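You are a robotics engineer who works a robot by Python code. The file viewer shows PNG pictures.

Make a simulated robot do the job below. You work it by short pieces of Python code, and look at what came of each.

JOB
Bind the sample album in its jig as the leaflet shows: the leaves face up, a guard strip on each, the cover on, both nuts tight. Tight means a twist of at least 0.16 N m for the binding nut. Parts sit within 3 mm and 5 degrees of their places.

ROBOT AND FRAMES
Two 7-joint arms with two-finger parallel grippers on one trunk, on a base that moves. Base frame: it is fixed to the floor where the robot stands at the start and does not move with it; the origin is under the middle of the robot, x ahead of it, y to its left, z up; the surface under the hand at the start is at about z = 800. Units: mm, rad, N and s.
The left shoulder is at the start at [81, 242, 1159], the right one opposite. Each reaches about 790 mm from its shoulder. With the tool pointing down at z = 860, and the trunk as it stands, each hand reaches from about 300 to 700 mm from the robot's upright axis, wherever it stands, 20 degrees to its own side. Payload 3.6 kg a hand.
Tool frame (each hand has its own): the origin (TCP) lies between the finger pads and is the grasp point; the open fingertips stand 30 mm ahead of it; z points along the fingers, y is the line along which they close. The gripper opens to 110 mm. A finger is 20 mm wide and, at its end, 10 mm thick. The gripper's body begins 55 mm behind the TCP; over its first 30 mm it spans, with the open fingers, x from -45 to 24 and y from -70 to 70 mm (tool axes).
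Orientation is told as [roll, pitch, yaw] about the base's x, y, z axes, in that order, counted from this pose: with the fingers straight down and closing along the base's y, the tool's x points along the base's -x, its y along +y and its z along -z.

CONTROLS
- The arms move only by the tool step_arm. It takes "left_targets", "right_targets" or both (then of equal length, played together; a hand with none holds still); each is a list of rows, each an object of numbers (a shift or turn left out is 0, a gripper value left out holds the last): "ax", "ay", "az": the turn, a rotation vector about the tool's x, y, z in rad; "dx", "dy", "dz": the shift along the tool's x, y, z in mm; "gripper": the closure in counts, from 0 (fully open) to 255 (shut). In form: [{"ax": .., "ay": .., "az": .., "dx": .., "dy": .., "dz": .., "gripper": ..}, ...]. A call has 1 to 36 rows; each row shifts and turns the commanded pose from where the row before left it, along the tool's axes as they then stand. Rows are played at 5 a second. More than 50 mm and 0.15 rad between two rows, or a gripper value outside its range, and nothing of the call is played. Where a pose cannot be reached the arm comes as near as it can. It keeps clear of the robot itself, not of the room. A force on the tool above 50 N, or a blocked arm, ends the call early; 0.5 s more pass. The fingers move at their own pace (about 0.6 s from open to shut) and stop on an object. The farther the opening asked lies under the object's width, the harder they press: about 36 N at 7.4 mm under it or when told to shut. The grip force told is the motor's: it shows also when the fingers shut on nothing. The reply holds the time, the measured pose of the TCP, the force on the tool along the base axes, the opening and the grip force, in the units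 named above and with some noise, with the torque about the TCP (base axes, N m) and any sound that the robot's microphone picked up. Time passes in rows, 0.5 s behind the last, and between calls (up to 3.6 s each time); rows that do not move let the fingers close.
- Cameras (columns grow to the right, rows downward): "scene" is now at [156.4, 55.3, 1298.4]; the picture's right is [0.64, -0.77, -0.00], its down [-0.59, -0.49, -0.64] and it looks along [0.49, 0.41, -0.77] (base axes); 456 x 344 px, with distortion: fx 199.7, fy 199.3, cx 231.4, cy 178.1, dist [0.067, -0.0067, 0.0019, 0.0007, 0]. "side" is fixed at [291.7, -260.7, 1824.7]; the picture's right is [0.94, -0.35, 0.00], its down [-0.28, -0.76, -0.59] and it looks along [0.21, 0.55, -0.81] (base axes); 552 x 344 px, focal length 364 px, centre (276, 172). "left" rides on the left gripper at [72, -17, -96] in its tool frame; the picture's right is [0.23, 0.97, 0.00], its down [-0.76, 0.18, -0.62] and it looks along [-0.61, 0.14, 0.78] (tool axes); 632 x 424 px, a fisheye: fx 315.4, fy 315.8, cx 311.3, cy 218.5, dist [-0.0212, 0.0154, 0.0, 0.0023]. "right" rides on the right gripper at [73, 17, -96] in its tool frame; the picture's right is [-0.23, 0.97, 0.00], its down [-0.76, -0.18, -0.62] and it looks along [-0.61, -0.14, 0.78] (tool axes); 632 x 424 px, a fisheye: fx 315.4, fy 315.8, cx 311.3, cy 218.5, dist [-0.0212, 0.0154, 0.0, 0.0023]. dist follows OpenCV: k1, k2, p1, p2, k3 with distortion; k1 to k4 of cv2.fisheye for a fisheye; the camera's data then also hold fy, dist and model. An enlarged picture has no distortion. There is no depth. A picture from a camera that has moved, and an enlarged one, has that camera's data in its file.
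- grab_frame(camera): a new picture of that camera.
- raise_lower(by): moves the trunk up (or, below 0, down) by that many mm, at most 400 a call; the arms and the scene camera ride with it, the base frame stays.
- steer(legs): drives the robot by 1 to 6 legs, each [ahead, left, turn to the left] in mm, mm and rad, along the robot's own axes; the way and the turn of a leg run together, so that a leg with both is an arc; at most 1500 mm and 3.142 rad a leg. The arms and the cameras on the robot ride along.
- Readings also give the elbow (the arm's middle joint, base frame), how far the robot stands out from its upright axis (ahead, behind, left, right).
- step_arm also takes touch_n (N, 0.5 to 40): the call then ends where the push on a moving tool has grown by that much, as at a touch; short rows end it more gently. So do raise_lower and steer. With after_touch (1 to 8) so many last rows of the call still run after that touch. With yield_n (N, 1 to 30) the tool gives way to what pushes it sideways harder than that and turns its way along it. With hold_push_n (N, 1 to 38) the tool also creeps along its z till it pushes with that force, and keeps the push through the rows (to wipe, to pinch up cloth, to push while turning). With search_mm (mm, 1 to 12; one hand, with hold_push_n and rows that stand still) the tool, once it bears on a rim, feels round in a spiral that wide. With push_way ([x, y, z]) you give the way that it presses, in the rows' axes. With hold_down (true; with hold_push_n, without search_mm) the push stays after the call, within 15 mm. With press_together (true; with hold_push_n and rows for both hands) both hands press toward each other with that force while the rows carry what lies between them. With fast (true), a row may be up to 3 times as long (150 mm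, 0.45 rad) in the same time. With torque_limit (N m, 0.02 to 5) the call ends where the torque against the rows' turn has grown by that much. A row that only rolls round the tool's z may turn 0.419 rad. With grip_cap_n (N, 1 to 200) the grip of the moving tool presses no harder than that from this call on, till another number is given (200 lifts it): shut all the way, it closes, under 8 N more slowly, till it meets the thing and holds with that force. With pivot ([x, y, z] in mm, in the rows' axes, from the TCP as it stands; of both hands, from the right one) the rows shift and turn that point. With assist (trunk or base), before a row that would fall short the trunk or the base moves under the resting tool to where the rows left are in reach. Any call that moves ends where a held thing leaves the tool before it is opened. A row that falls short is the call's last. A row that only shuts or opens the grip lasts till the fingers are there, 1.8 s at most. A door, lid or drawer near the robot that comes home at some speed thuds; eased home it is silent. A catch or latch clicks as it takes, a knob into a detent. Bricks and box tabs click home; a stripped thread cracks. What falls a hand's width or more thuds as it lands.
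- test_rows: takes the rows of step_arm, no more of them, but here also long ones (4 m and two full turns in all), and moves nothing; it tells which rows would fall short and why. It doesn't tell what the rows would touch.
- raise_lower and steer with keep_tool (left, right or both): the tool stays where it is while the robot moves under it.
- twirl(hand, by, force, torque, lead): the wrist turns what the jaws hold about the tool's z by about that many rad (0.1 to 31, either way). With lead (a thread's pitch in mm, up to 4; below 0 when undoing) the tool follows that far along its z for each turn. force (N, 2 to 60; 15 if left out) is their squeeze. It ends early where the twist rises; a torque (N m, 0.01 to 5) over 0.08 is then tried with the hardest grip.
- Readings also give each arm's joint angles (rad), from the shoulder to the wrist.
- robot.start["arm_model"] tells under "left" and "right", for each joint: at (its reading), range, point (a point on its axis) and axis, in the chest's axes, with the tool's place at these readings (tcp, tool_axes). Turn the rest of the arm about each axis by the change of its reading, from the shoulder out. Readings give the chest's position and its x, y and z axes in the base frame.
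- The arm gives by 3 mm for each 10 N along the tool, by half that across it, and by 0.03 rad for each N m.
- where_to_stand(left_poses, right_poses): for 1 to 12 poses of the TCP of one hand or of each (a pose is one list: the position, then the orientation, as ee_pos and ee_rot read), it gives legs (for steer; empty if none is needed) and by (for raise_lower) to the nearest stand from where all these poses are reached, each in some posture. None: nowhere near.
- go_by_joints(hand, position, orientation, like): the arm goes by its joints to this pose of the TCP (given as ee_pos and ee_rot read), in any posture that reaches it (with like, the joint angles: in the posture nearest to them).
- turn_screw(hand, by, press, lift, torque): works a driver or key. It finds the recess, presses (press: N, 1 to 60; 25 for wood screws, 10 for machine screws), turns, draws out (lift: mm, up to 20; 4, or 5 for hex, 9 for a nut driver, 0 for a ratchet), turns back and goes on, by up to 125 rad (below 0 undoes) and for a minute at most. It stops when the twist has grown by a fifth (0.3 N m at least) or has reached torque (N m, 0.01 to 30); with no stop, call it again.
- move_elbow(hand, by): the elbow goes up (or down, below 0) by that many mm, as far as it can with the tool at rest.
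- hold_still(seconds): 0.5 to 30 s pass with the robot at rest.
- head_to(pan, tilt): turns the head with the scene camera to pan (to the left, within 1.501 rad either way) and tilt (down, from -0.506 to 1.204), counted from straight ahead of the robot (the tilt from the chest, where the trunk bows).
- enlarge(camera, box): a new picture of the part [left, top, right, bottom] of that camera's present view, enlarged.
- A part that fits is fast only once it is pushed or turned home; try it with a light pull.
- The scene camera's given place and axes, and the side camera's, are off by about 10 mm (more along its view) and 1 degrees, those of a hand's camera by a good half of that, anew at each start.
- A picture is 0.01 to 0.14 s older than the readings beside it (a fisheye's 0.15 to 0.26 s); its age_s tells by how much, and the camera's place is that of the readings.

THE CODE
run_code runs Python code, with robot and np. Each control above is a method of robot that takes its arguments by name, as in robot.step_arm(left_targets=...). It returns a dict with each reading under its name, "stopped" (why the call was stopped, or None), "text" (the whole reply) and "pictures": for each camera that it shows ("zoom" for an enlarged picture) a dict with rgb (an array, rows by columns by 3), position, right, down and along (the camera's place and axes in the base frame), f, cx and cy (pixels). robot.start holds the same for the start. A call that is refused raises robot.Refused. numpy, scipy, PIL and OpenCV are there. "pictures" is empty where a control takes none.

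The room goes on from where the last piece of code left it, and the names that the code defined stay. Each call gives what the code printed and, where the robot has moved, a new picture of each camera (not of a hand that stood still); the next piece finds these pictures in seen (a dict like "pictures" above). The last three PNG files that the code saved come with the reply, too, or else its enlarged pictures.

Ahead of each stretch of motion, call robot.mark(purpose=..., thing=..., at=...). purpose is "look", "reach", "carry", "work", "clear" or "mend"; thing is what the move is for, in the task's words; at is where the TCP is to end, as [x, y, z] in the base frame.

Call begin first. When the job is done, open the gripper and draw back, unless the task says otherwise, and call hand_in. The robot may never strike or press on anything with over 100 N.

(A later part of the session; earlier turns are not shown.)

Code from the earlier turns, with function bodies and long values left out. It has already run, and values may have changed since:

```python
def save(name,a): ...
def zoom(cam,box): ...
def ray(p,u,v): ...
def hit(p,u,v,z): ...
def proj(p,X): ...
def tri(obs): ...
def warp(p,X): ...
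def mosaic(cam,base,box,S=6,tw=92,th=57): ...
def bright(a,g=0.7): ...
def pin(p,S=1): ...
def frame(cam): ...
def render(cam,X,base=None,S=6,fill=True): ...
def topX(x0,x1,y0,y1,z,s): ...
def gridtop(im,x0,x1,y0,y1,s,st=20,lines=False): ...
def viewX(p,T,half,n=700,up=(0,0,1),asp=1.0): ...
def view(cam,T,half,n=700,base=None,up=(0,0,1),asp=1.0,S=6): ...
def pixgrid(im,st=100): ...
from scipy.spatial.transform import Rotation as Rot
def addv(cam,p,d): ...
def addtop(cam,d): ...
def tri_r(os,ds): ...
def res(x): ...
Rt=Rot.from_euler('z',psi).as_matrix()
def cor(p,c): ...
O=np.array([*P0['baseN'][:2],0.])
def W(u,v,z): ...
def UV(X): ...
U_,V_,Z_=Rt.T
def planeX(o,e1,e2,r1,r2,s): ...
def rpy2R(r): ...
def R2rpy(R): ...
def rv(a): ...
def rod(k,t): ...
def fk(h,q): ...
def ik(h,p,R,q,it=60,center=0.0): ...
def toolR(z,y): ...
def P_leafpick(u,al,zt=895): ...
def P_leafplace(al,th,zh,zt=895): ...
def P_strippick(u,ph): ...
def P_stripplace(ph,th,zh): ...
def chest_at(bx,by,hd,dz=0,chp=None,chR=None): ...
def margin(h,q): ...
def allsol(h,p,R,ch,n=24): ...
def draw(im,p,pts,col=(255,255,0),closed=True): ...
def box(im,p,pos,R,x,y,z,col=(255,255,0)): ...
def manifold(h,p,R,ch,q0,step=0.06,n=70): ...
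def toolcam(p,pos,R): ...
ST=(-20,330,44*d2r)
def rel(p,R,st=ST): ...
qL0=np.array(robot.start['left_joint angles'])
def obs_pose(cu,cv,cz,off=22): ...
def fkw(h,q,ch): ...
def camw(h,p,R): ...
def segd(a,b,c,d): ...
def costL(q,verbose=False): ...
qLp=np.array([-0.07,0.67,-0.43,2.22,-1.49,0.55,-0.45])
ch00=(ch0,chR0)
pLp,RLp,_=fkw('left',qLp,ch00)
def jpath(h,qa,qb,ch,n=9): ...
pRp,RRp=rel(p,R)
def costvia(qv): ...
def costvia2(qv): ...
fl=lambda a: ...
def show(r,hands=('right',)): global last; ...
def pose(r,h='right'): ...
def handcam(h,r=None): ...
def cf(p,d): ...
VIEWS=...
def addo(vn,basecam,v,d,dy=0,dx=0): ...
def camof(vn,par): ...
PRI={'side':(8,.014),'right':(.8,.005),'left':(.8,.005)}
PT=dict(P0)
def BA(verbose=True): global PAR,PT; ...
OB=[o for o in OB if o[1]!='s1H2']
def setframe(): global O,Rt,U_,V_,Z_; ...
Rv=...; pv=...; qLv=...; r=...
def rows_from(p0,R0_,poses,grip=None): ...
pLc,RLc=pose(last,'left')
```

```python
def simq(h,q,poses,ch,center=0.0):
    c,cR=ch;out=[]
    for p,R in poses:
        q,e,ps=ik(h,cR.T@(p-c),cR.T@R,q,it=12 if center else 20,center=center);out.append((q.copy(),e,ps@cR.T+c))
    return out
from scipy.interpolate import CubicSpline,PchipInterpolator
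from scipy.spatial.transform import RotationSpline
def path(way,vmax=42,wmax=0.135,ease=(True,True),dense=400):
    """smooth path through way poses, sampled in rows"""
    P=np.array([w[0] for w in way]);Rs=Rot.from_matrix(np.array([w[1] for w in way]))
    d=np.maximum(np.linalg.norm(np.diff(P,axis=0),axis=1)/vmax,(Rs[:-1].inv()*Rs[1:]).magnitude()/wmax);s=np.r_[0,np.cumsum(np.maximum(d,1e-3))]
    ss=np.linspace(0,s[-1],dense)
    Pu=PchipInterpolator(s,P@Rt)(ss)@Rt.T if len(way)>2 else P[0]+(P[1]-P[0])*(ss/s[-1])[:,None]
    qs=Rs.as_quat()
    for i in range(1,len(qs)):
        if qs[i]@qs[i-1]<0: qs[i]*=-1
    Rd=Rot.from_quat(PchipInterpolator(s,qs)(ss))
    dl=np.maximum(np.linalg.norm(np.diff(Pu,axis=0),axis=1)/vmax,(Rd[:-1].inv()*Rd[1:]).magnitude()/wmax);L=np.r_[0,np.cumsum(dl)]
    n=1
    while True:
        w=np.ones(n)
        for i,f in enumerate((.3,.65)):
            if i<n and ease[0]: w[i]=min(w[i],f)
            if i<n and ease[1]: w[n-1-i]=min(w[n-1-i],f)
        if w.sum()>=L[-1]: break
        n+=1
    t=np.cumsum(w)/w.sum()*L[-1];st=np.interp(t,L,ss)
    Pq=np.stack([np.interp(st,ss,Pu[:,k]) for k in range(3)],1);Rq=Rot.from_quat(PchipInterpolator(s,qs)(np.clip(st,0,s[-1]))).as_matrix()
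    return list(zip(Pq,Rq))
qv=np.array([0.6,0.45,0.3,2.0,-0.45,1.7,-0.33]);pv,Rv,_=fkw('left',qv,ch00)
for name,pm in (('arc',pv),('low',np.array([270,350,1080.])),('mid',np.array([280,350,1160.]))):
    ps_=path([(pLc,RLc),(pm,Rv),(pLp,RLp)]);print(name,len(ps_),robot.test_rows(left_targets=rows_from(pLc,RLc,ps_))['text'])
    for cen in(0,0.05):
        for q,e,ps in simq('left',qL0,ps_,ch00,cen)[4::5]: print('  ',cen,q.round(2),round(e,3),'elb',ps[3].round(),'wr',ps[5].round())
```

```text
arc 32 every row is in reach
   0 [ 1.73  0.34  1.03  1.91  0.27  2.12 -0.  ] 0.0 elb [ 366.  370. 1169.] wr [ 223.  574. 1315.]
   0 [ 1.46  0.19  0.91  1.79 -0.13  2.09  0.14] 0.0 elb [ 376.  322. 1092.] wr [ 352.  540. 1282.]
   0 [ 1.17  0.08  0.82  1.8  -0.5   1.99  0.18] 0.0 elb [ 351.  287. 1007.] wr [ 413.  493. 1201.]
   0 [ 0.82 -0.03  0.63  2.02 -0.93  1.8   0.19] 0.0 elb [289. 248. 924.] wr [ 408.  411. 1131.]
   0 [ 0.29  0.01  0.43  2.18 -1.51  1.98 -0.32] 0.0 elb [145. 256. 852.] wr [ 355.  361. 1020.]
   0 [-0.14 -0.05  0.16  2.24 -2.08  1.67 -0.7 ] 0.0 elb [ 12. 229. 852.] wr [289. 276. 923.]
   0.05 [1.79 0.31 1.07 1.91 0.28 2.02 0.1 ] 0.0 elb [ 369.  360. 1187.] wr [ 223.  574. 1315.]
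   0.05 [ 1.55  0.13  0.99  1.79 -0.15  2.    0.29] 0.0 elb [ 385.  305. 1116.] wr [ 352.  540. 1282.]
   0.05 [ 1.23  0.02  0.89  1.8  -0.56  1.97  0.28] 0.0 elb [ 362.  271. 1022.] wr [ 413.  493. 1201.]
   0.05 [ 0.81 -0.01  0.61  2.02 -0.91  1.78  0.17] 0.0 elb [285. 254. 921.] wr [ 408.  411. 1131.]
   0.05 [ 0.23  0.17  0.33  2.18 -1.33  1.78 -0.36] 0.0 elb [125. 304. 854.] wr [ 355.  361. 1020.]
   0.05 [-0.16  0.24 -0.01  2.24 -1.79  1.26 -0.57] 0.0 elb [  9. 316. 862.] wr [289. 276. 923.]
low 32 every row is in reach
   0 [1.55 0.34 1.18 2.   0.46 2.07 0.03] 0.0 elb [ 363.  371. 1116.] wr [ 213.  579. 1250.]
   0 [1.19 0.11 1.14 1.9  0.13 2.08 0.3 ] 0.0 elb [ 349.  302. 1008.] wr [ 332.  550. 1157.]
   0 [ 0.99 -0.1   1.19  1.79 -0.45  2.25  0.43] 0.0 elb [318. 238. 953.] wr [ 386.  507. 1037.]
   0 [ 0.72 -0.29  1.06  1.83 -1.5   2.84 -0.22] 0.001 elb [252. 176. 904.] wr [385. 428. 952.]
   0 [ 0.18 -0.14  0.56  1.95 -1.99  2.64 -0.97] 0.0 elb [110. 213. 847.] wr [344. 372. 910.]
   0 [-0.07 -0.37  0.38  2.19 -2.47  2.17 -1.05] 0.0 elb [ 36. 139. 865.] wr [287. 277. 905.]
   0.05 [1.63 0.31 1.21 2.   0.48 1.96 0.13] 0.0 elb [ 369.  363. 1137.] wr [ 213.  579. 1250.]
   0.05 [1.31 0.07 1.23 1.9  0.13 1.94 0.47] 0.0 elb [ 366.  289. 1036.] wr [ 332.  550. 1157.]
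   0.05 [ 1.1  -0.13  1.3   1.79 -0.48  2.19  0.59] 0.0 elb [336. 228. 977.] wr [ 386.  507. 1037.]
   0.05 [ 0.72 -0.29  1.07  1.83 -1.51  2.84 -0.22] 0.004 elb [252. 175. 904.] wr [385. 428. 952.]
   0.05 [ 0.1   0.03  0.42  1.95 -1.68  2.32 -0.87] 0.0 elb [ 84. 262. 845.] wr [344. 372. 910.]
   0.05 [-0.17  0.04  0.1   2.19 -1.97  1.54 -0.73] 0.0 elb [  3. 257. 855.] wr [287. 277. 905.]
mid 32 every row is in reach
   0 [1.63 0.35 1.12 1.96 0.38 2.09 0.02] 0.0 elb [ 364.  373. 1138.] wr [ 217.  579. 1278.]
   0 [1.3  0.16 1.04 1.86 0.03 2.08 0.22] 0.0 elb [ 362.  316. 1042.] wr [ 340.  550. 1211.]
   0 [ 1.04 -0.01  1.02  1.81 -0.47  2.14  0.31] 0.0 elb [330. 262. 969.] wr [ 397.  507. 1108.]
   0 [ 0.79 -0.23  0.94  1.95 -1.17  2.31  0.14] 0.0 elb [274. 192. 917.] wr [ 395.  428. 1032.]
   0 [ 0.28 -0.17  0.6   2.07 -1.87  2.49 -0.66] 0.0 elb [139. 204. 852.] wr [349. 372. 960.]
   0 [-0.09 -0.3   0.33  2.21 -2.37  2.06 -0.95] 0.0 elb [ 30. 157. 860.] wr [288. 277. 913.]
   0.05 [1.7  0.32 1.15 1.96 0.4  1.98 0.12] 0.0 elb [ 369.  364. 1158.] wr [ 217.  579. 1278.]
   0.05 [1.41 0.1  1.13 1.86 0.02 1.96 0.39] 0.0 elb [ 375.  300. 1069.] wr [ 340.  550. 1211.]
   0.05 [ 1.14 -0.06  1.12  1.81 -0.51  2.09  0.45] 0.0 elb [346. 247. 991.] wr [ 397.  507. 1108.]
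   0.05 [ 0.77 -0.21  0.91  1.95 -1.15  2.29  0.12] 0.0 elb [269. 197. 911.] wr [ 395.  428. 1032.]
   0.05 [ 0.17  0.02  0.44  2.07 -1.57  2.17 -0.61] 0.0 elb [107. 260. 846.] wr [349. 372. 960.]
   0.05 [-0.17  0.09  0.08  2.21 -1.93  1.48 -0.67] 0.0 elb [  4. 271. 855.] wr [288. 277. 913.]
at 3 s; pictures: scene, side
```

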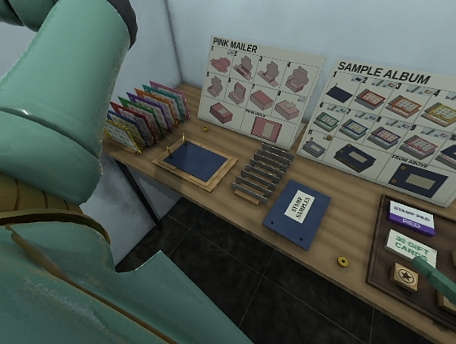

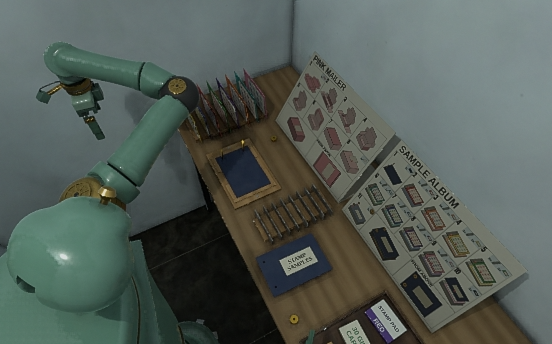

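```python
CMD={'left':(pLc,RLc),'right':(pRp,RRp)}
def go(h,poses,grip=None,test=True,quiet=False,**kw):
    """play absolute poses; keeps track of the commanded pose"""
    if grip is not None and np.isscalar(grip): grip=[grip]*len(poses)
    rows=rows_from(*CMD[h],poses,grip)
    if test and len(rows)<=36:
        t=robot.test_rows(**{h+'_targets':rows})['text']
        if 'every row is in reach' not in t: raise RuntimeError(t)
    for i in range(0,len(rows),36):
        r=robot.step_arm(**{h+'_targets':rows[i:i+36]},**kw)
        if r['stopped'] is not None: CMD[h]=pose(r,h);break
        CMD[h]=poses[min(i+36,len(rows))-1]
    global last
    last=r
    if not quiet:
        show(r,(h,));p,R=pose(r,h);print('   meas-cmd',((p-CMD[h][0])@Rt).round(2),(Rot.from_matrix(R@CMD[h][1].T).as_rotvec()@Rt).round(4))
    return r
robot.mark(purpose='clear',thing='left arm, away from the wall',at=fl(pLp))
r=go('left',path([(pLc,RLc),(pv,Rv),(pLp,RLp)]));print(r['text'])
```

```text
t=9.5 stopped=None
 left uv [-111.  -453.7  899.2] rpy [ 1.535  0.568 -2.743] F [ 0.2 -0.  -0.1] T [ 0.04 -0.02 -0.01] gap 109.9 grip 0.1
   q [-0.21 -0.06  0.07  2.22 -2.16  1.5  -0.72] elb [-454. -264.  858.]
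 extra {"left joints allow a turn about the tool's z of": [2.443, 0.0]}
   meas-cmd [-1.04 -0.88 -0.35] [-0.003 -0.001 -0.001]
t: 9.5
left_ee_pos: [353.7, 76.7, 899.2]
left_ee_rot: [1.535, 0.568, -2.743]
left_ft_force: [0.2, 0.0, -0.1]
left_torque: [0.04, -0.02, -0.01]
left_finger_gap: 109.9
left_finger_force: 0.1
left_joint angles: [-0.209, -0.059, 0.068, 2.22, -2.159, 1.503, -0.716]
left_elbow: [-8.4, 226.3, 858.1]
right_ee_pos: [476.1, -170.7, 941.7]
right_ee_rot: [0.007, 1.224, -2.216]
right_ft_force: [0.0, 0.4, -1.1]
right_torque: [0.0, -0.02, -0.03]
right_finger_gap: 110.4
right_finger_force: 0.0
right_joint angles: [1.445, 1.232, -1.787, 2.178, -0.298, -0.113, -1.566]
right_elbow: [203.5, -527.6, 1113.4]
left joints allow a turn about the tool's z of: [2.443, 0.0]
trunk travel left (down, up): [-275.0, 488.0]
robot x, y, heading: [0.4, 2.9, -0.002]
stands out: [546.0, 270.0, 310.0, 595.0]
chest position: [60.7, -1.2, 1161.5]
chest axes: [[0.9852, 0.0, -0.1714], [0.0, 1.0, 0.0], [0.1714, 0.0, 0.9852]]
head pan, tilt: [0.691, 0.88]
at 10 s; pictures: scene, left, side
```

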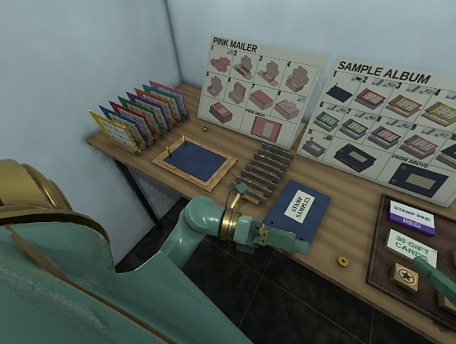

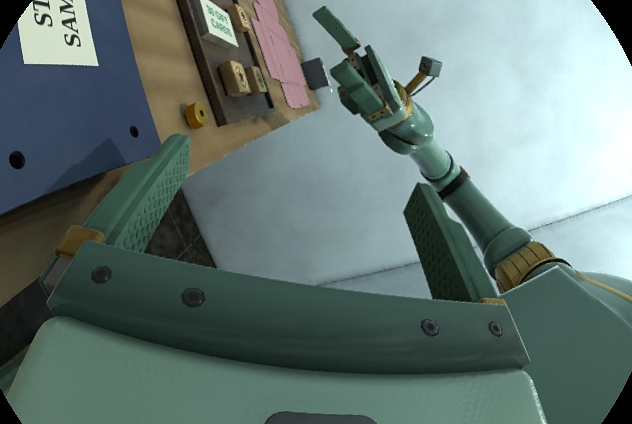

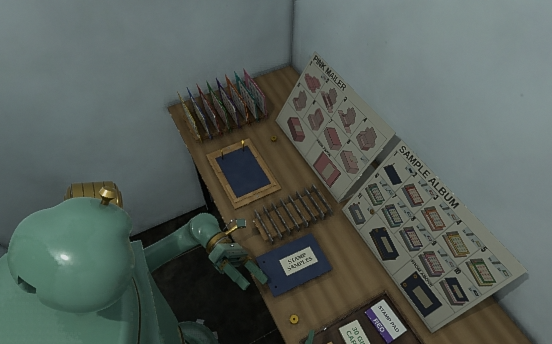

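```python
cL1=handcam('left');L1pose=pose(last,'left')
w5=view('left',W(-20,-470,810),80,n=900,base=cL1,asp=1.6);save('a.png',bright(w5['rgb'],.6))
def arcpose(a,l,th,t):
    T=th*t;s,c=np.sin(T)/th,(1-np.cos(T))/th;return (s*a-c*l,c*a+s*l,T)
th=ST[2];Vm=np.array([[np.sin(th),-(1-np.cos(th))],[1-np.cos(th),np.sin(th)]])/th
ST=(-14,336,th);chS=chest_at(*ST)
al=np.linalg.solve(Vm,ST[:2]);print(al)
for t in(.2,.4,.6,.8,1):
    b=arcpose(*al,th,t);ch=chest_at(*b)
    s='base %s '%UV([b[0],b[1],0]).round()[:2]
    for h in('left','right'):
        p,R,ps=fkw(h,last[h+'_joint angles'],ch);s+=' %s tip %s wr %s elb %s'%(h,UV(p+30*R[:,2]).round(),UV(ps[5]).round(),UV(ps[3]).round())
    print(s)
```

```text
[115.71  324.698]
base [-446. -426.]  left tip [ -82. -362.  898.] wr [-179. -164.  905.] elb [-462. -201.  858.] right tip [  52. -554.  933.] wr [ -67. -723. 1007.] elb [-221. -944. 1114.]
base [-430. -359.]  left tip [ -80. -239.  898.] wr [-207.  -60.  905.] elb [-481. -140.  858.] right tip [  81. -409.  933.] wr [ -11. -595. 1007.] elb [-129. -837. 1114.]
base [-425. -290.]  left tip [ -98. -119.  898.] wr [-250.   40.  905.] elb [-509.  -81.  858.] right tip [  87. -262.  933.] wr [  25. -459. 1007.] elb [ -54. -716. 1114.]
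base [-431. -221.]  left tip [-133.   -2.  898.] wr [-308.  131.  905.] elb [-546.  -28.  858.] right tip [  71. -115.  933.] wr [  40. -320. 1007.] elb [   1. -586. 1114.]
base [-447. -154.]  left tip [-187.  108.  898.] wr [-380.  213.  905.] elb [-590.   19.  858.] right tip [ 33.  28. 933.] wr [  34. -179. 1007.] elb [  36. -449. 1114.]
at 10 s; pictures: a.png
```

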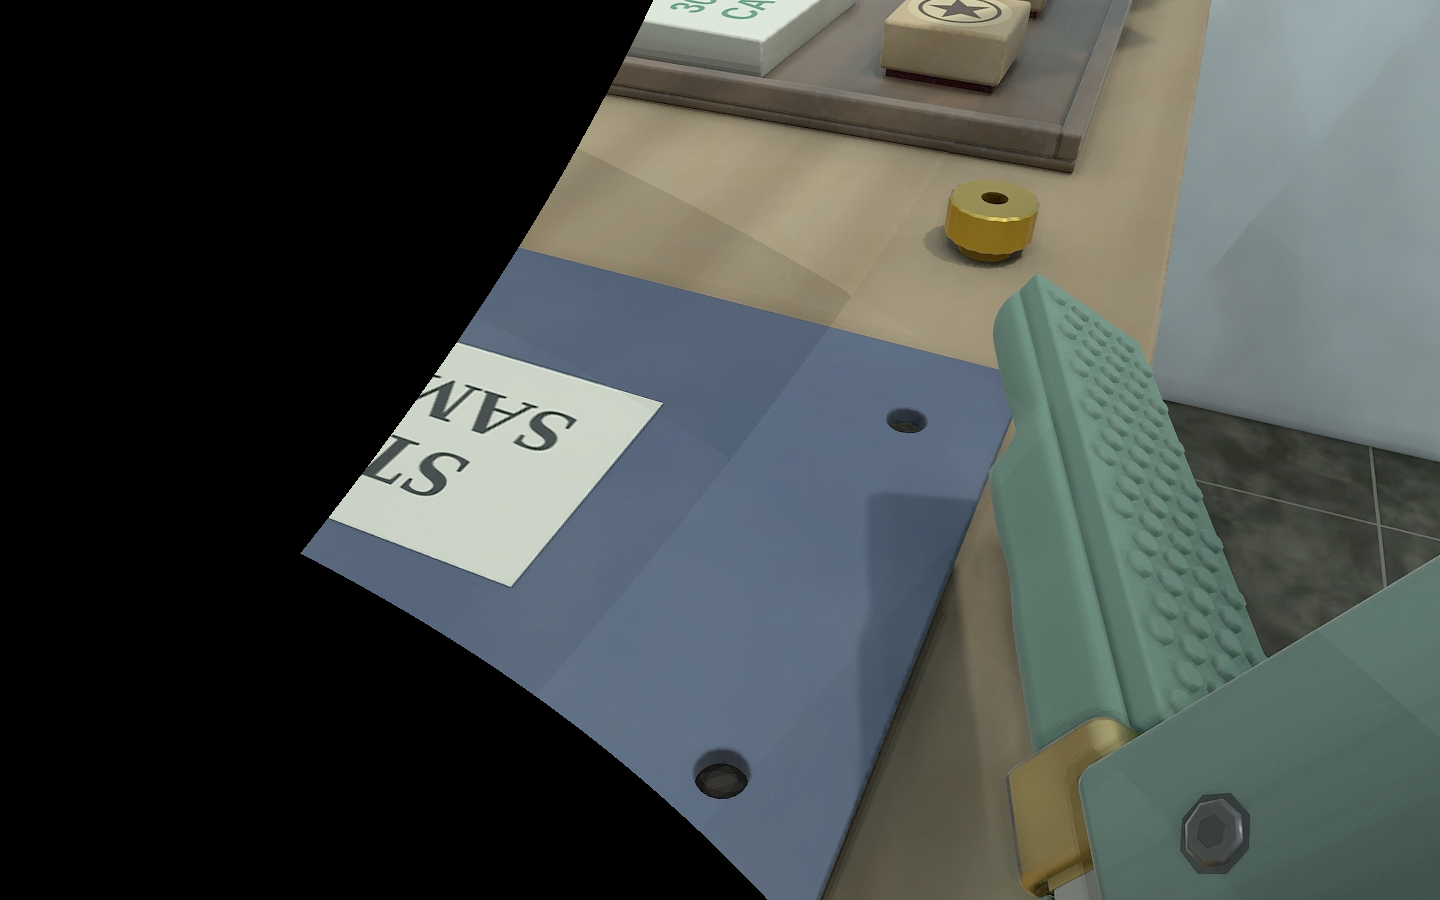

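```python
VIEWS['l1']=dict(kind='hand',h='left',pose=L1pose)
addo('l1',cL1,w5,dict(cH1=(720.5,774),cH2=(906.5,420.5),lNL=(511,587),lNR=(663,403),nutB=(994.5,198)))
robot.mark(purpose='reach',thing='red leaf',at=fl(W(33,0,943)))
r=robot.steer(legs=[[float(al[0]*.65),float(al[1]*.65),float(th*.65)]]);show(r,('right','left'));print(r['robot x, y, heading'],arcpose(*al,th,.65),r['chest position'])
```

```text
t=12.2 stopped=None
 right uv [  76.4 -251.   941.4] rpy [ 0.009  1.222 -1.714] F [ 0.3  0.5 -0.5] T [ 0.03 -0.01  0.  ] gap 110.4 grip 0.1
   q [ 1.44  1.23 -1.78  2.18 -0.3  -0.11 -1.57] elb [ -40. -685. 1112.]
 left uv [-128.7  -67.2  899.8] rpy [ 1.533  0.566 -2.241] F [-0.7  0.6  0.3] T [0.02 0.02 0.  ] gap 109.9 grip 0.1
   q [-0.21  0.01  0.03  2.22 -2.1   1.41 -0.67] elb [-527.  -51.  858.]
[20.9, 221.8, 0.502] (np.float64(20.53602627795629), np.float64(220.7827433034097), 0.4991641660703782) [72.6, 249.5, 1161.9]
at 12 s; pictures: scene, right, left, side
```

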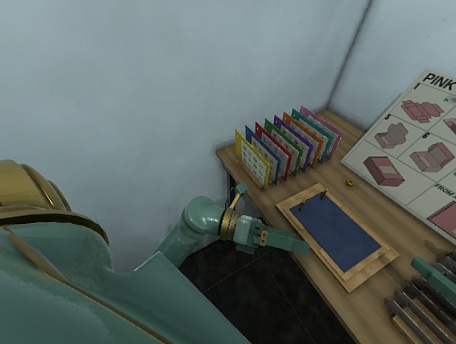

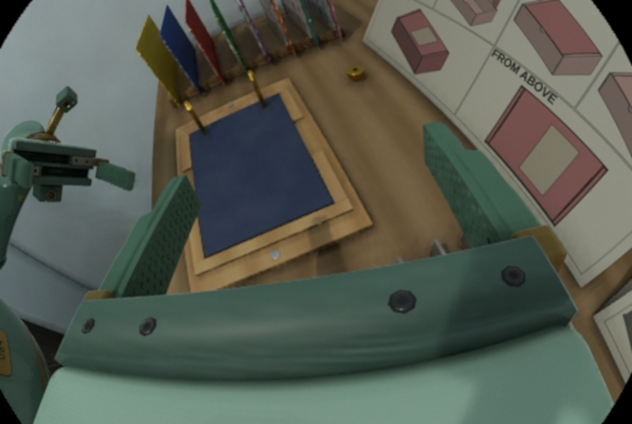

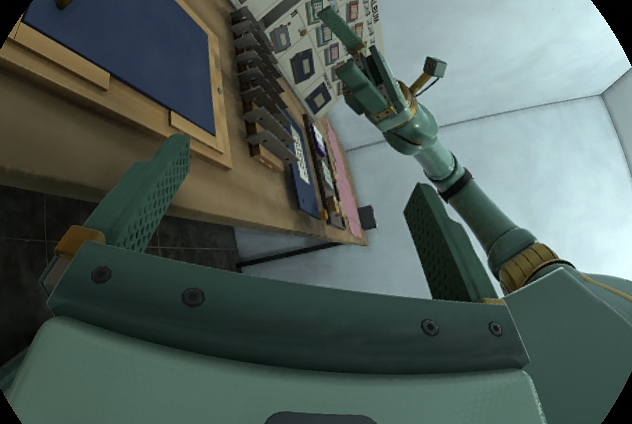

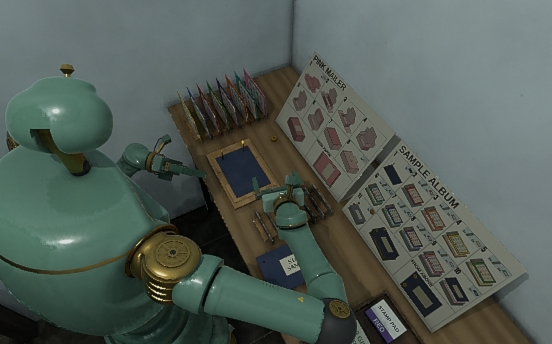

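```python
cR2=handcam('right');R2pose=pose(last);cL2=handcam('left');L2pose=pose(last,'left')
w6=view('right',W(70,-20,830),150,n=1000,base=cR2,asp=1.3);save('a.png',bright(w6['rgb'],.6))
w7=view('left',W(10,-400,810),60,n=500,base=cL2,asp=2.8);
w8=view('left',W(10,-140,810),70,n=600,base=cL2,asp=2.8*5/6);save('b.png',bright(np.vstack([w7['rgb'][:,:1399],w8['rgb'][:,:1399]]),.5))
```

```text
at 12 s; pictures: a.png, b.png
```

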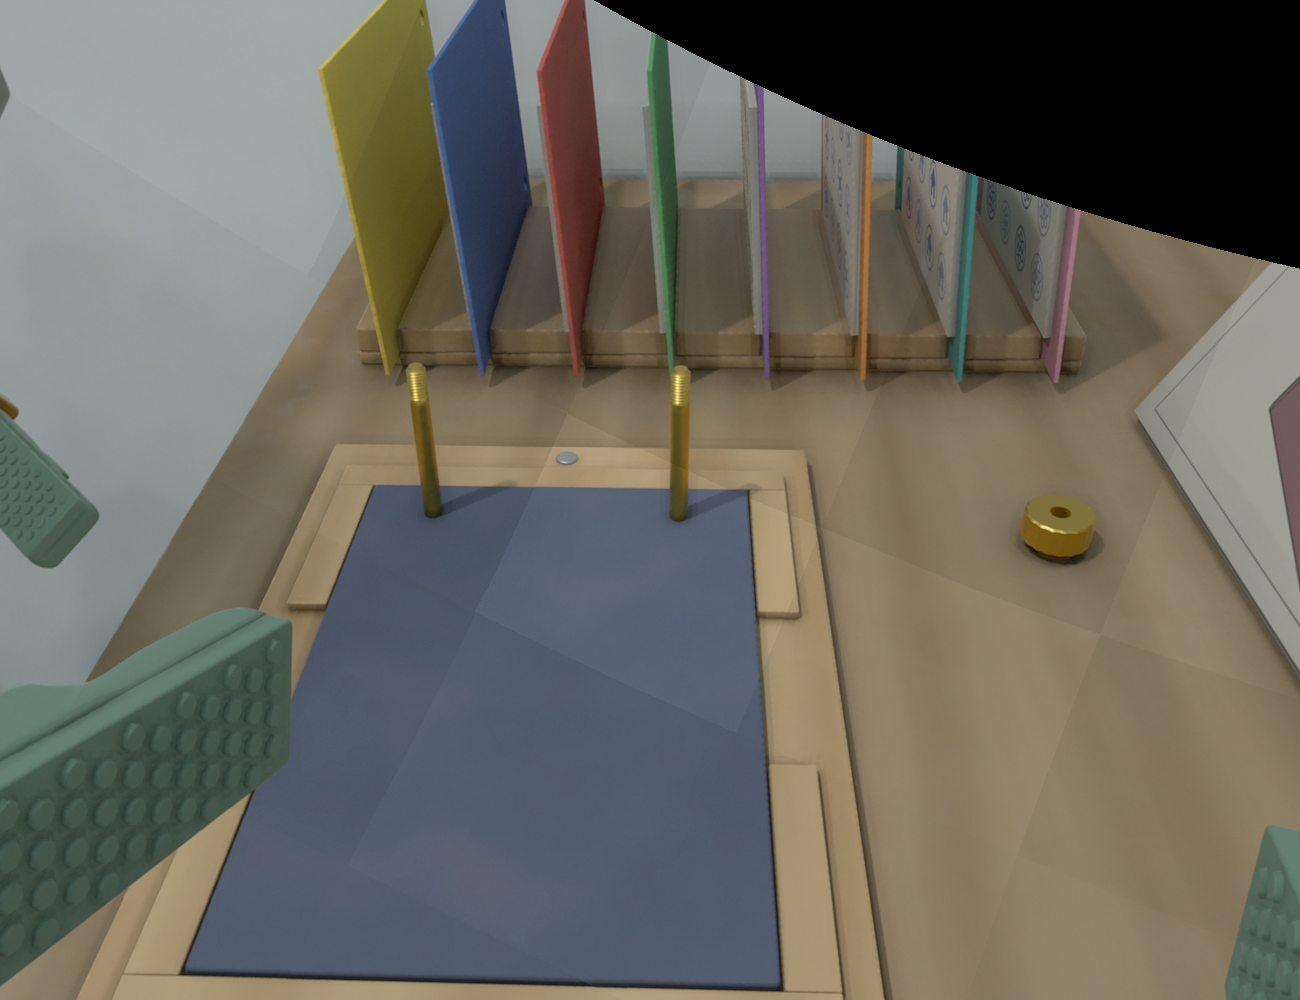

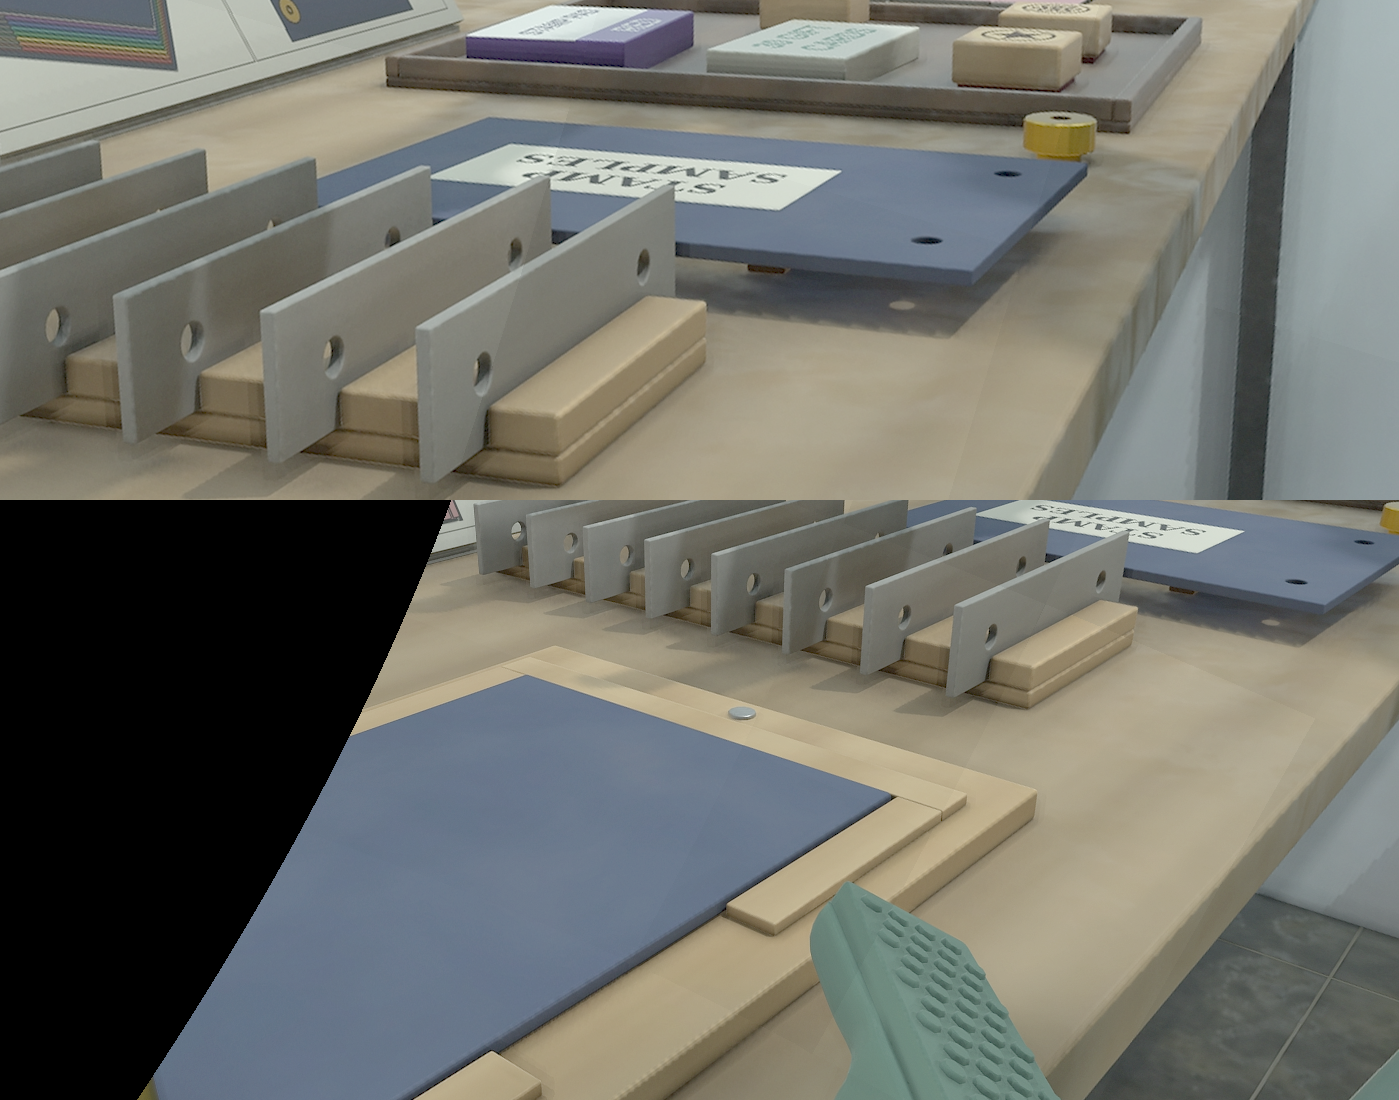

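```python
VIEWS['r2']=dict(kind='hand',h='right',pose=R2pose);VIEWS['l2']=dict(kind='hand',h='left',pose=L2pose)
addo('r2',cR2,w6,dict(tipN=(415.5,367),tipF=(681,370),baseN=(433,513),baseF=(679,516),scrL=(566.5,457.5),nutA=(1060,512),bcNL=(374,486),bcFL=(747,490),bcNR=(190,968),bcFR=(778,979),jNL=(335,444),lf=(1135,414),yT=(322,70),bT=(432,70),rT=(541,70),gT=(651,71),yB=(388,375),bB=(483,376),rB=(577,376),vB=(768,379),oB=(864,381),tB=(960,383),pB=(1056,384)))
addo('l2',cL2,w7,dict(cNL=(973,270),cNR=(1087,161),cFR=(490,117),cH1=(927,240),cH2=(1008,174),lNL=(780,209.5),lNR=(841,171),lFR=(505,143.5),nutB=(1061,118),s1T=(428,328),s2T=(272,311),s3T=(126,296),s1R=(675,184),s2R=(550,175),s3R=(430,166),s1H=(483,374)))
addo('l2',cL2,w8,dict(bcFR=(525,674),bcNR=(891,797),scrR=(742,713),jFR=(555,646),jNR=(1036,788),s4T=(718,551),s5T=(651,537),s6T=(589,525),s7T=(532,514)),dy=500)
b0=last['robot x, y, heading'];dth=ST[2]-b0[2];dd=rod(Z_,-b0[2])[:2,:2]@(np.array(ST[:2])-b0[:2])
Vm=np.array([[np.sin(dth),-(1-np.cos(dth))],[1-np.cos(dth),np.sin(dth)]])/dth;a2=np.linalg.solve(Vm,dd);print(a2,dth)
r=robot.steer(legs=[[float(a2[0]),float(a2[1]),float(dth)]]);show(r,('right','left'));print(r['robot x, y, heading'])
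robot.mark(purpose='look',thing='jig and racks',at=fl(r['right_ee_pos']))
r=robot.head_to(pan=-0.62,tilt=0.72);show(r,('right','left'))
```

```text
[ 39.758 112.975] 0.26594487087750496
t=14.0 stopped=None
 right uv [ 32.1  -3.9 941.9] rpy [ 0.005  1.225 -1.448] F [-0.4 -0.5 -0.6] T [-0.04 -0.01  0.  ] gap 110.4 grip 0.0
   q [ 1.44  1.23 -1.78  2.18 -0.3  -0.11 -1.57] elb [  35. -453. 1113.]
 left uv [-214.5  118.1  900.2] rpy [ 1.533  0.565 -1.976] F [-0.2  0.5  0.3] T [0.01 0.03 0.03] gap 109.9 grip 0.1
   q [-0.21  0.01  0.03  2.22 -2.1   1.41 -0.67] elb [-605.   30.  857.]
[-18.9, 334.5, 0.765]
t=15.9 stopped=None
 right uv [ 32.   -3.9 942. ] rpy [ 0.005  1.225 -1.448] F [ 0.3 -0.7 -0.4] T [ 0.02 -0.03  0.  ] gap 110.4 grip 0.0
   q [ 1.44  1.23 -1.78  2.18 -0.3  -0.11 -1.57] elb [  34. -454. 1115.]
 left uv [-214.6  118.1  900.1] rpy [ 1.533  0.565 -1.976] F [-0.5  0.7  0.4] T [0.02 0.01 0.05] gap 109.9 grip 0.2
   q [-0.21  0.01  0.03  2.22 -2.1   1.41 -0.67] elb [-605.   30.  858.]
at 16 s; pictures: scene, right, left, side
```

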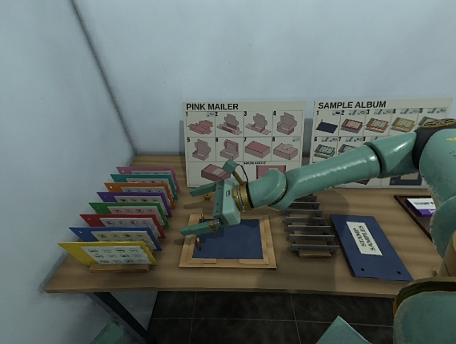

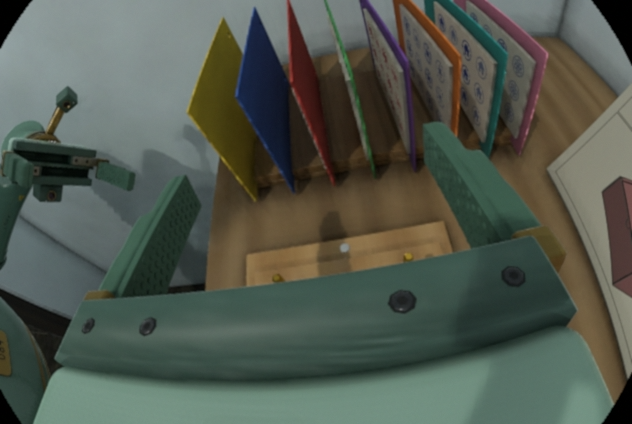

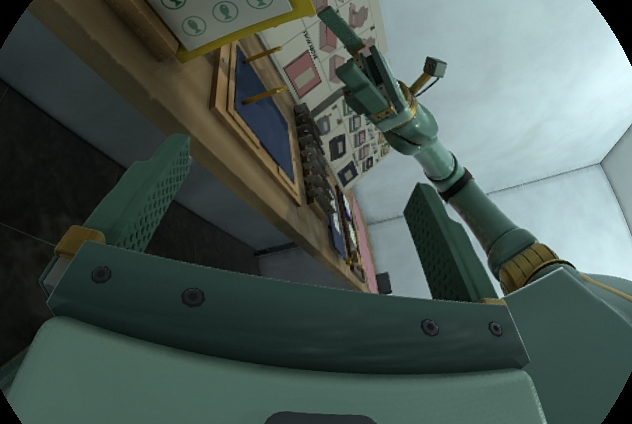

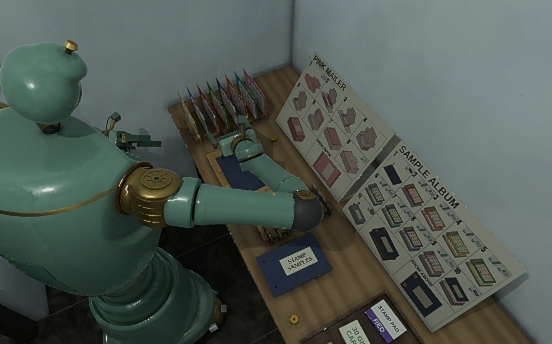

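```python
cR3=handcam('right');R3pose=pose(last);cL3=handcam('left');L3pose=pose(last,'left');cS2=frame('scene')
w9=view('right',W(75,100,850),125,n=900,base=cR3,asp=1.6);save('a.png',bright(w9['rgb'],.6))
w10=view('left',W(20,-30,835),75,n=700,base=cL3,asp=2.1);save('b.png',bright(w10['rgb'],.5))
w11=view('scene',W(50,-130,820),170,n=760,base=cS2,asp=2.05);save('c.png',bright(w11['rgb'],.6))
```

```text
at 16 s; pictures: a.png, b.png, c.png
```

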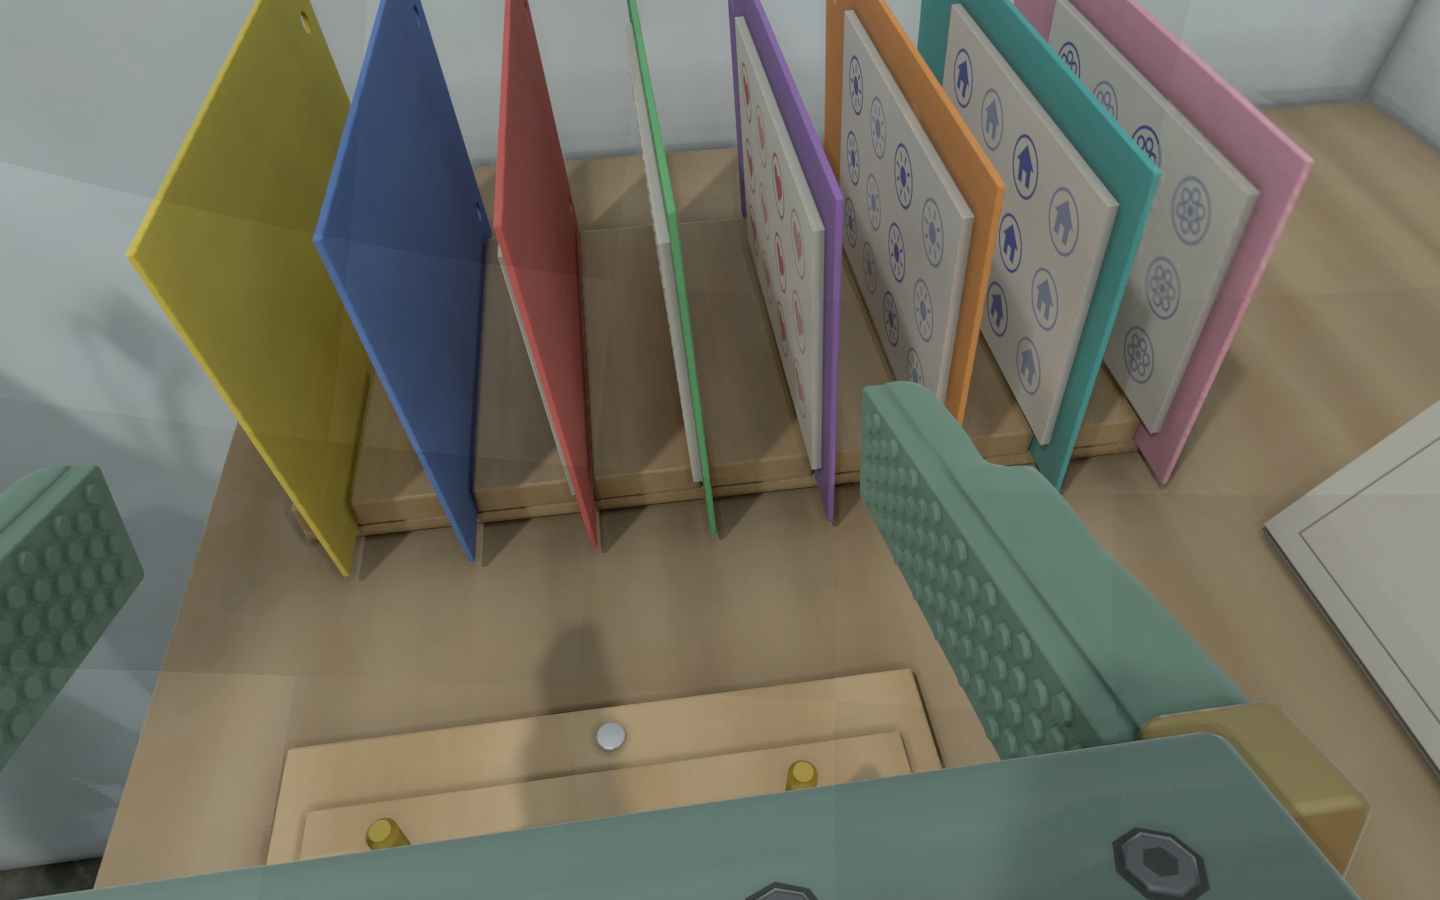

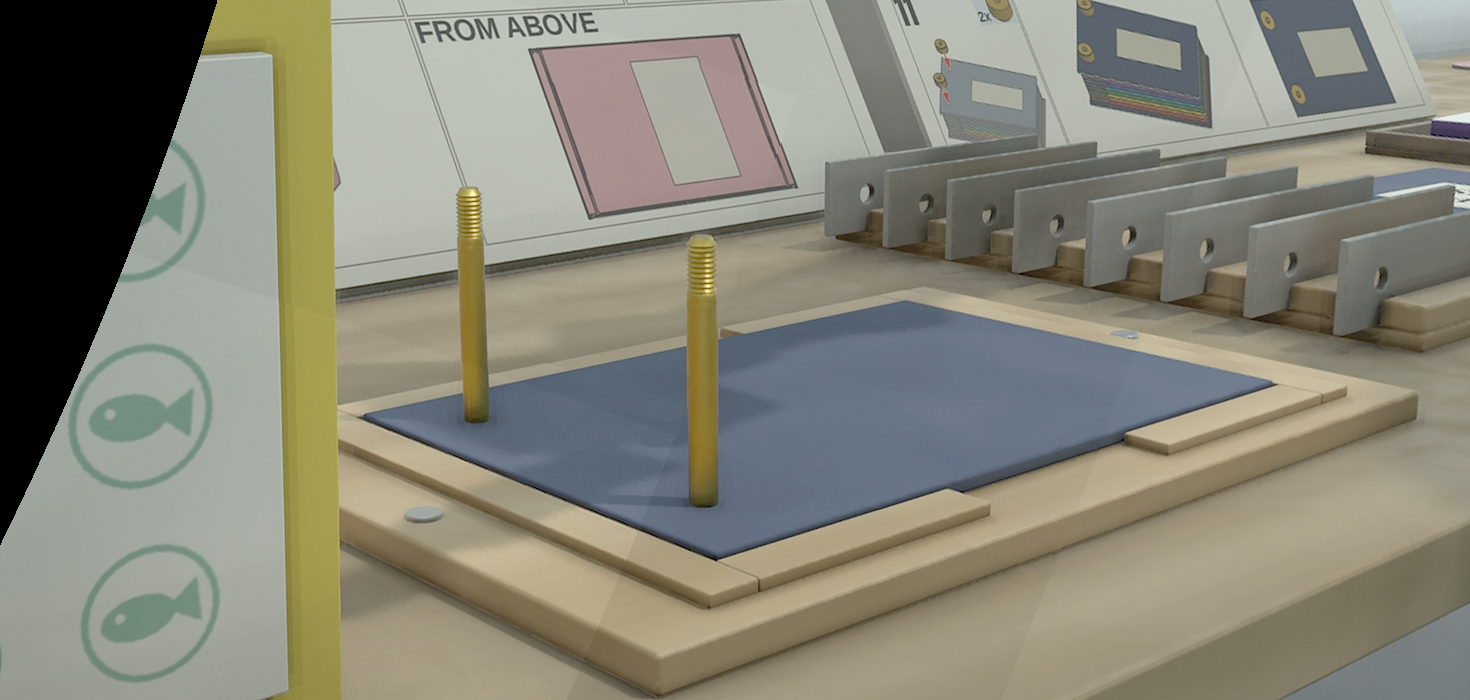

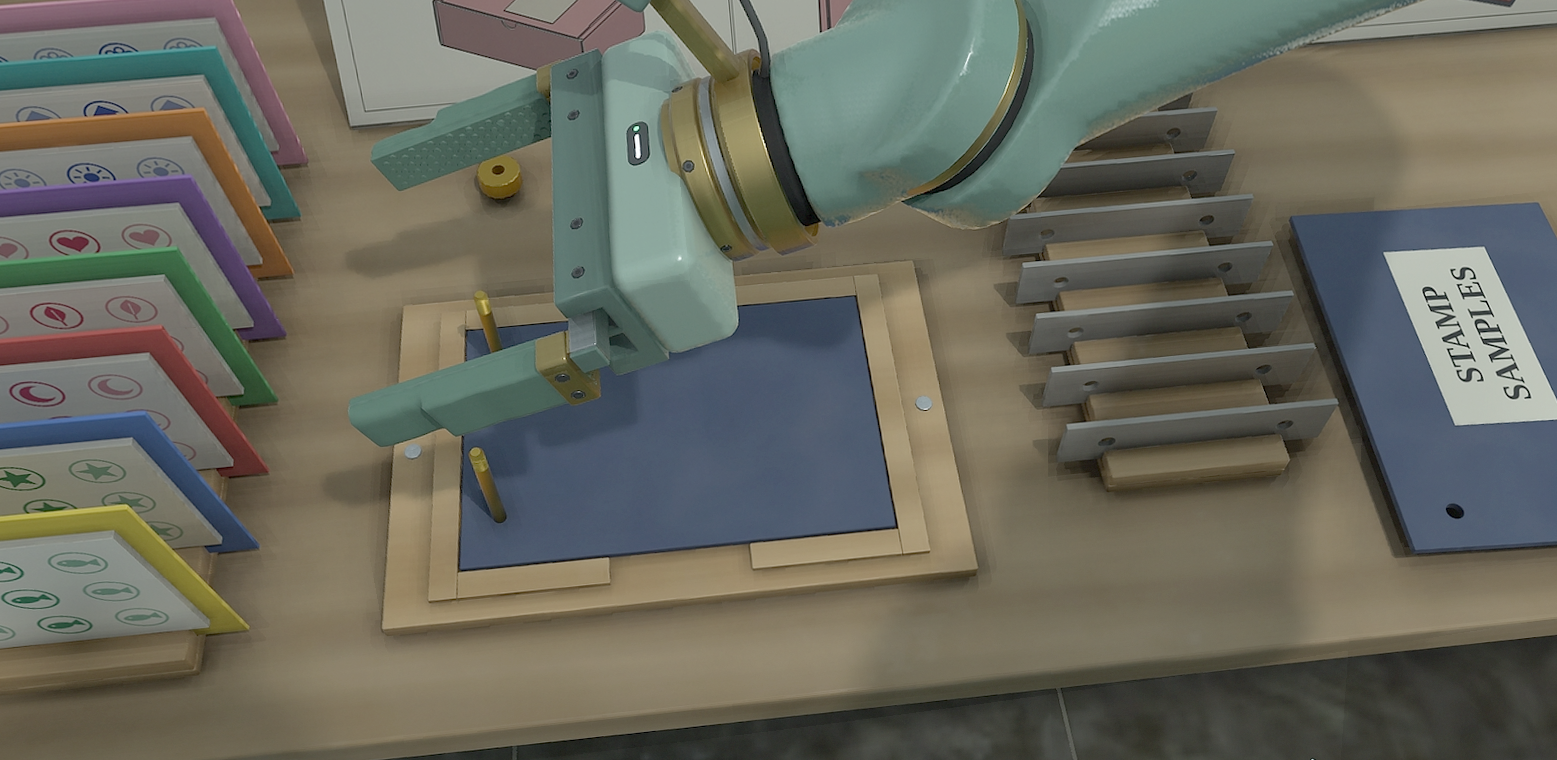

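```python
VIEWS['r3']=dict(kind='hand',h='right',pose=R3pose);VIEWS['l3']=dict(kind='hand',h='left',pose=L3pose);VIEWS['scene2']=dict(kind='fix',grp='scene2',cam=cS2)
addo('r3',cR3,w9,dict(tipN=(380,830),tipF=(803,772),scrL=(611,735.5),jNL=(288,748),lf=(1264,526),yT=(132,258),bT=(318,239),rT=(499,227),gT=(671,211),vT=(838,199),oT=(1000,186),tT=(1157,172),pT=(1309,161),yB=(346,576),bB=(473,562),rB=(595,549),gB=(715,537),vB=(831,523),pB=(1164,485)))
addo('l3',cL3,w10,dict(tipN=(701.5,237),tipF=(468.5,188.5),baseN=(704.5,502),baseF=(477,418),scrL=(423.5,513),scrR=(1124,333),bcNL=(718,556),bcFL=(362,415),bcFR=(906,300),bcNR=(1273,382),jNL=(662,657),jNR=(1417,392),s1T=(1347,240),s2T=(1257,227),s3T=(1172,213),s4T=(1093,202),s5T=(1020,191),s6T=(952,181),s7T=(889,171),s8T=(830,163),s1H=(1381,277)))
addo('scene2',cS2,w11,dict(tipN=(476,451),tipF=(480.5,294.5),baseN=(501,519),scrL=(412.5,451.5),scrR=(923.5,403),nutA=(498.5,170),bcNL=(460,569),bcNR=(896,526),bcFR=(856,296),jNL=(382,629),jNR=(977,568),jFR=(914,261),lf=(350,126),cH1=(1455,511),cNL=(1413,551),cFL=(1289,216),cFR=(1538,203),lFL=(1384,252),lFR=(1485,246.5),lNL=(1455,425),
 yT=(128,506),bT=(147,411),rT=(163,327),gT=(178,249),vT=(193,176),oT=(206,110),tT=(218,47),s1T=(1066,427),s2T=(1051,371),s3T=(1036,317),s4T=(1022,265),s1R=(1337,402),s2R=(1315,347),s3R=(1294,294),s4R=(1273,244),s5R=(1253,197),s6R=(1235,152),s7R=(1217,110),s1H=(1107,441)))
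for k in('r0','r1','r2','l0','l1','l2'): PRI[k]=(.8,.002)
BA(False);setframe();print('; '.join('%s %s'%(n,UV(PT[n]).round(1)) for n in sorted(PT)))
```

```text
rms 0.7617103951232751
right [ 0.4  1.1 -0.9] [ 0.006 -0.001  0.002]
left [ 0.  -1.1 -0.7] [-0.002  0.002 -0.003]
l0 [ 0.1 -0.9 -0.2] [0.    0.001 0.001]
l1 [0.5 2.3 3.1] [-0.001 -0.001 -0.001]
l2 [-0.4 -0.6  0. ] [ 0.     0.002 -0.   ]
l3 [-0.2  0.5 -0.8] [ 0. -0.  0.]
r0 [-0.1  0.9 -0.5] [ 0.002 -0.001  0.001]
r1 [-0.5  1.1  1.3] [-0.001  0.001  0.002]
r2 [ 0.2 -2.1  1.1] [0.001 0.001 0.001]
r3 [ 0.4 -1.2 -0. ] [ 0.001  0.001 -0.001]
scene0 [-5.   0.7  3.6] [ 0.009 -0.001 -0.014]
scene1 [-5.3  1.4  3.1] [ 0.009 -0.002 -0.015]
scene2 [-6.2  2.   3.9] [ 0.011 -0.004 -0.012]
side [ 0.   8.3 -1.5] [-0.009 -0.006 -0.012]
psi 6.673218888598021 [410.533 538.941   0.   ]
bB [  0.5 104.7 804.7]; bT [ -7.8 103.9 924.4]; baseF [ 79.9   0.1 811.1]; baseN [ -0.1  -0.  811.1]; bcFL [102.9  16.6 810.4]; bcFR [ 102.8 -168.6  810.5]; bcNL [-23.   16.5 810.5]; bcNR [ -22.7 -168.3  810.5]; cFL [ 125.9 -389.5  814.3]; cFR [ 120.1 -514.2  814.6]; cH1 [ -43.7 -404.9  815. ]; cH2 [ -47.  -484.6  814.8]; cNL [ -59.6 -381.6  814.6]; cNR [ -64.4 -506.4  815.2]; gB [ 76.1 104.9 804.9]; gT [ 67.6 104.2 924.4]; jFR [ 124.4 -200.1  806.2]; jNL [-44.8  48.5 806.4]; jNR [ -44.1 -200.7  806.2]; lFL [  97.6 -425.8  815.1]; lFR [  95.5 -475.7  815. ]; lNL [  -2.5 -421.7  815.3]; lNR [  -4.3 -471.5  815. ]; lf [254.5  85.4 802.1]; lf2 [ 259.5 -360.3  801.6]; nutA [203.3   3.7 812.6]; nutB [ -44.  -582.2  812.5]; oB [152.6 105.5 804. ]; oT [143.  104.  924.5]; pB [228.6 105.  803.9]; pT [219.2 104.5 924.3]; r1 [-24.9 -46.4 810.1]; r2 [114.8 -45.7 809.2]; r3 [ -34.4 -104.3  808. ]; rB [ 38.3 104.9 805.2]; rL [ 29.3 278.8 923.8]; rT [ 29.8 104.  924.3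]; s1H [   3.9 -265.2  819.4]; s1R [   4.4 -364.8  832.8]; s1T [   4.6 -245.7  832.8]; s2R [  34.2 -364.9  832.8]; s2T [  34.5 -245.6  832.8]; s3R [  64.1 -365.1  832.9]; s3T [  64.4 -245.6  832.9]; s4R [  94.1 -364.7  832.9]; s4T [  94.5 -245.7  832.9]; s5R [ 123.8 -364.6  832.9]; s5T [ 124.1 -245.6  832.9]; s6R [ 153.7 -364.9  832.9]; s6T [ 154.  -245.6  832.9]; s7R [ 183.6 -364.8  832.9]; s7T [ 183.9 -245.5  832.8]; s8R [ 213.2 -365.   833.1]; s8T [ 213.7 -245.5  832.7]; scrL [ 39.7  40.2 807.6]; scrR [  40.  -191.3  807.8]; tB [190.8 105.4 803.9]; tT [180.8 103.6 924.6]; tipF [ 79.8   0.1 864.8]; tipN [  0.1   0.  864.9]; vB [114.6 105.6 804.4]; vT [105.2 103.7 924.5]; yB [-37.8 104.4 804.7]; yH1 [-41.1 267.7 826.5]; yT [-45.7 103.5 924.2]
at 16 s; pictures: none, as the robot has not moved
```

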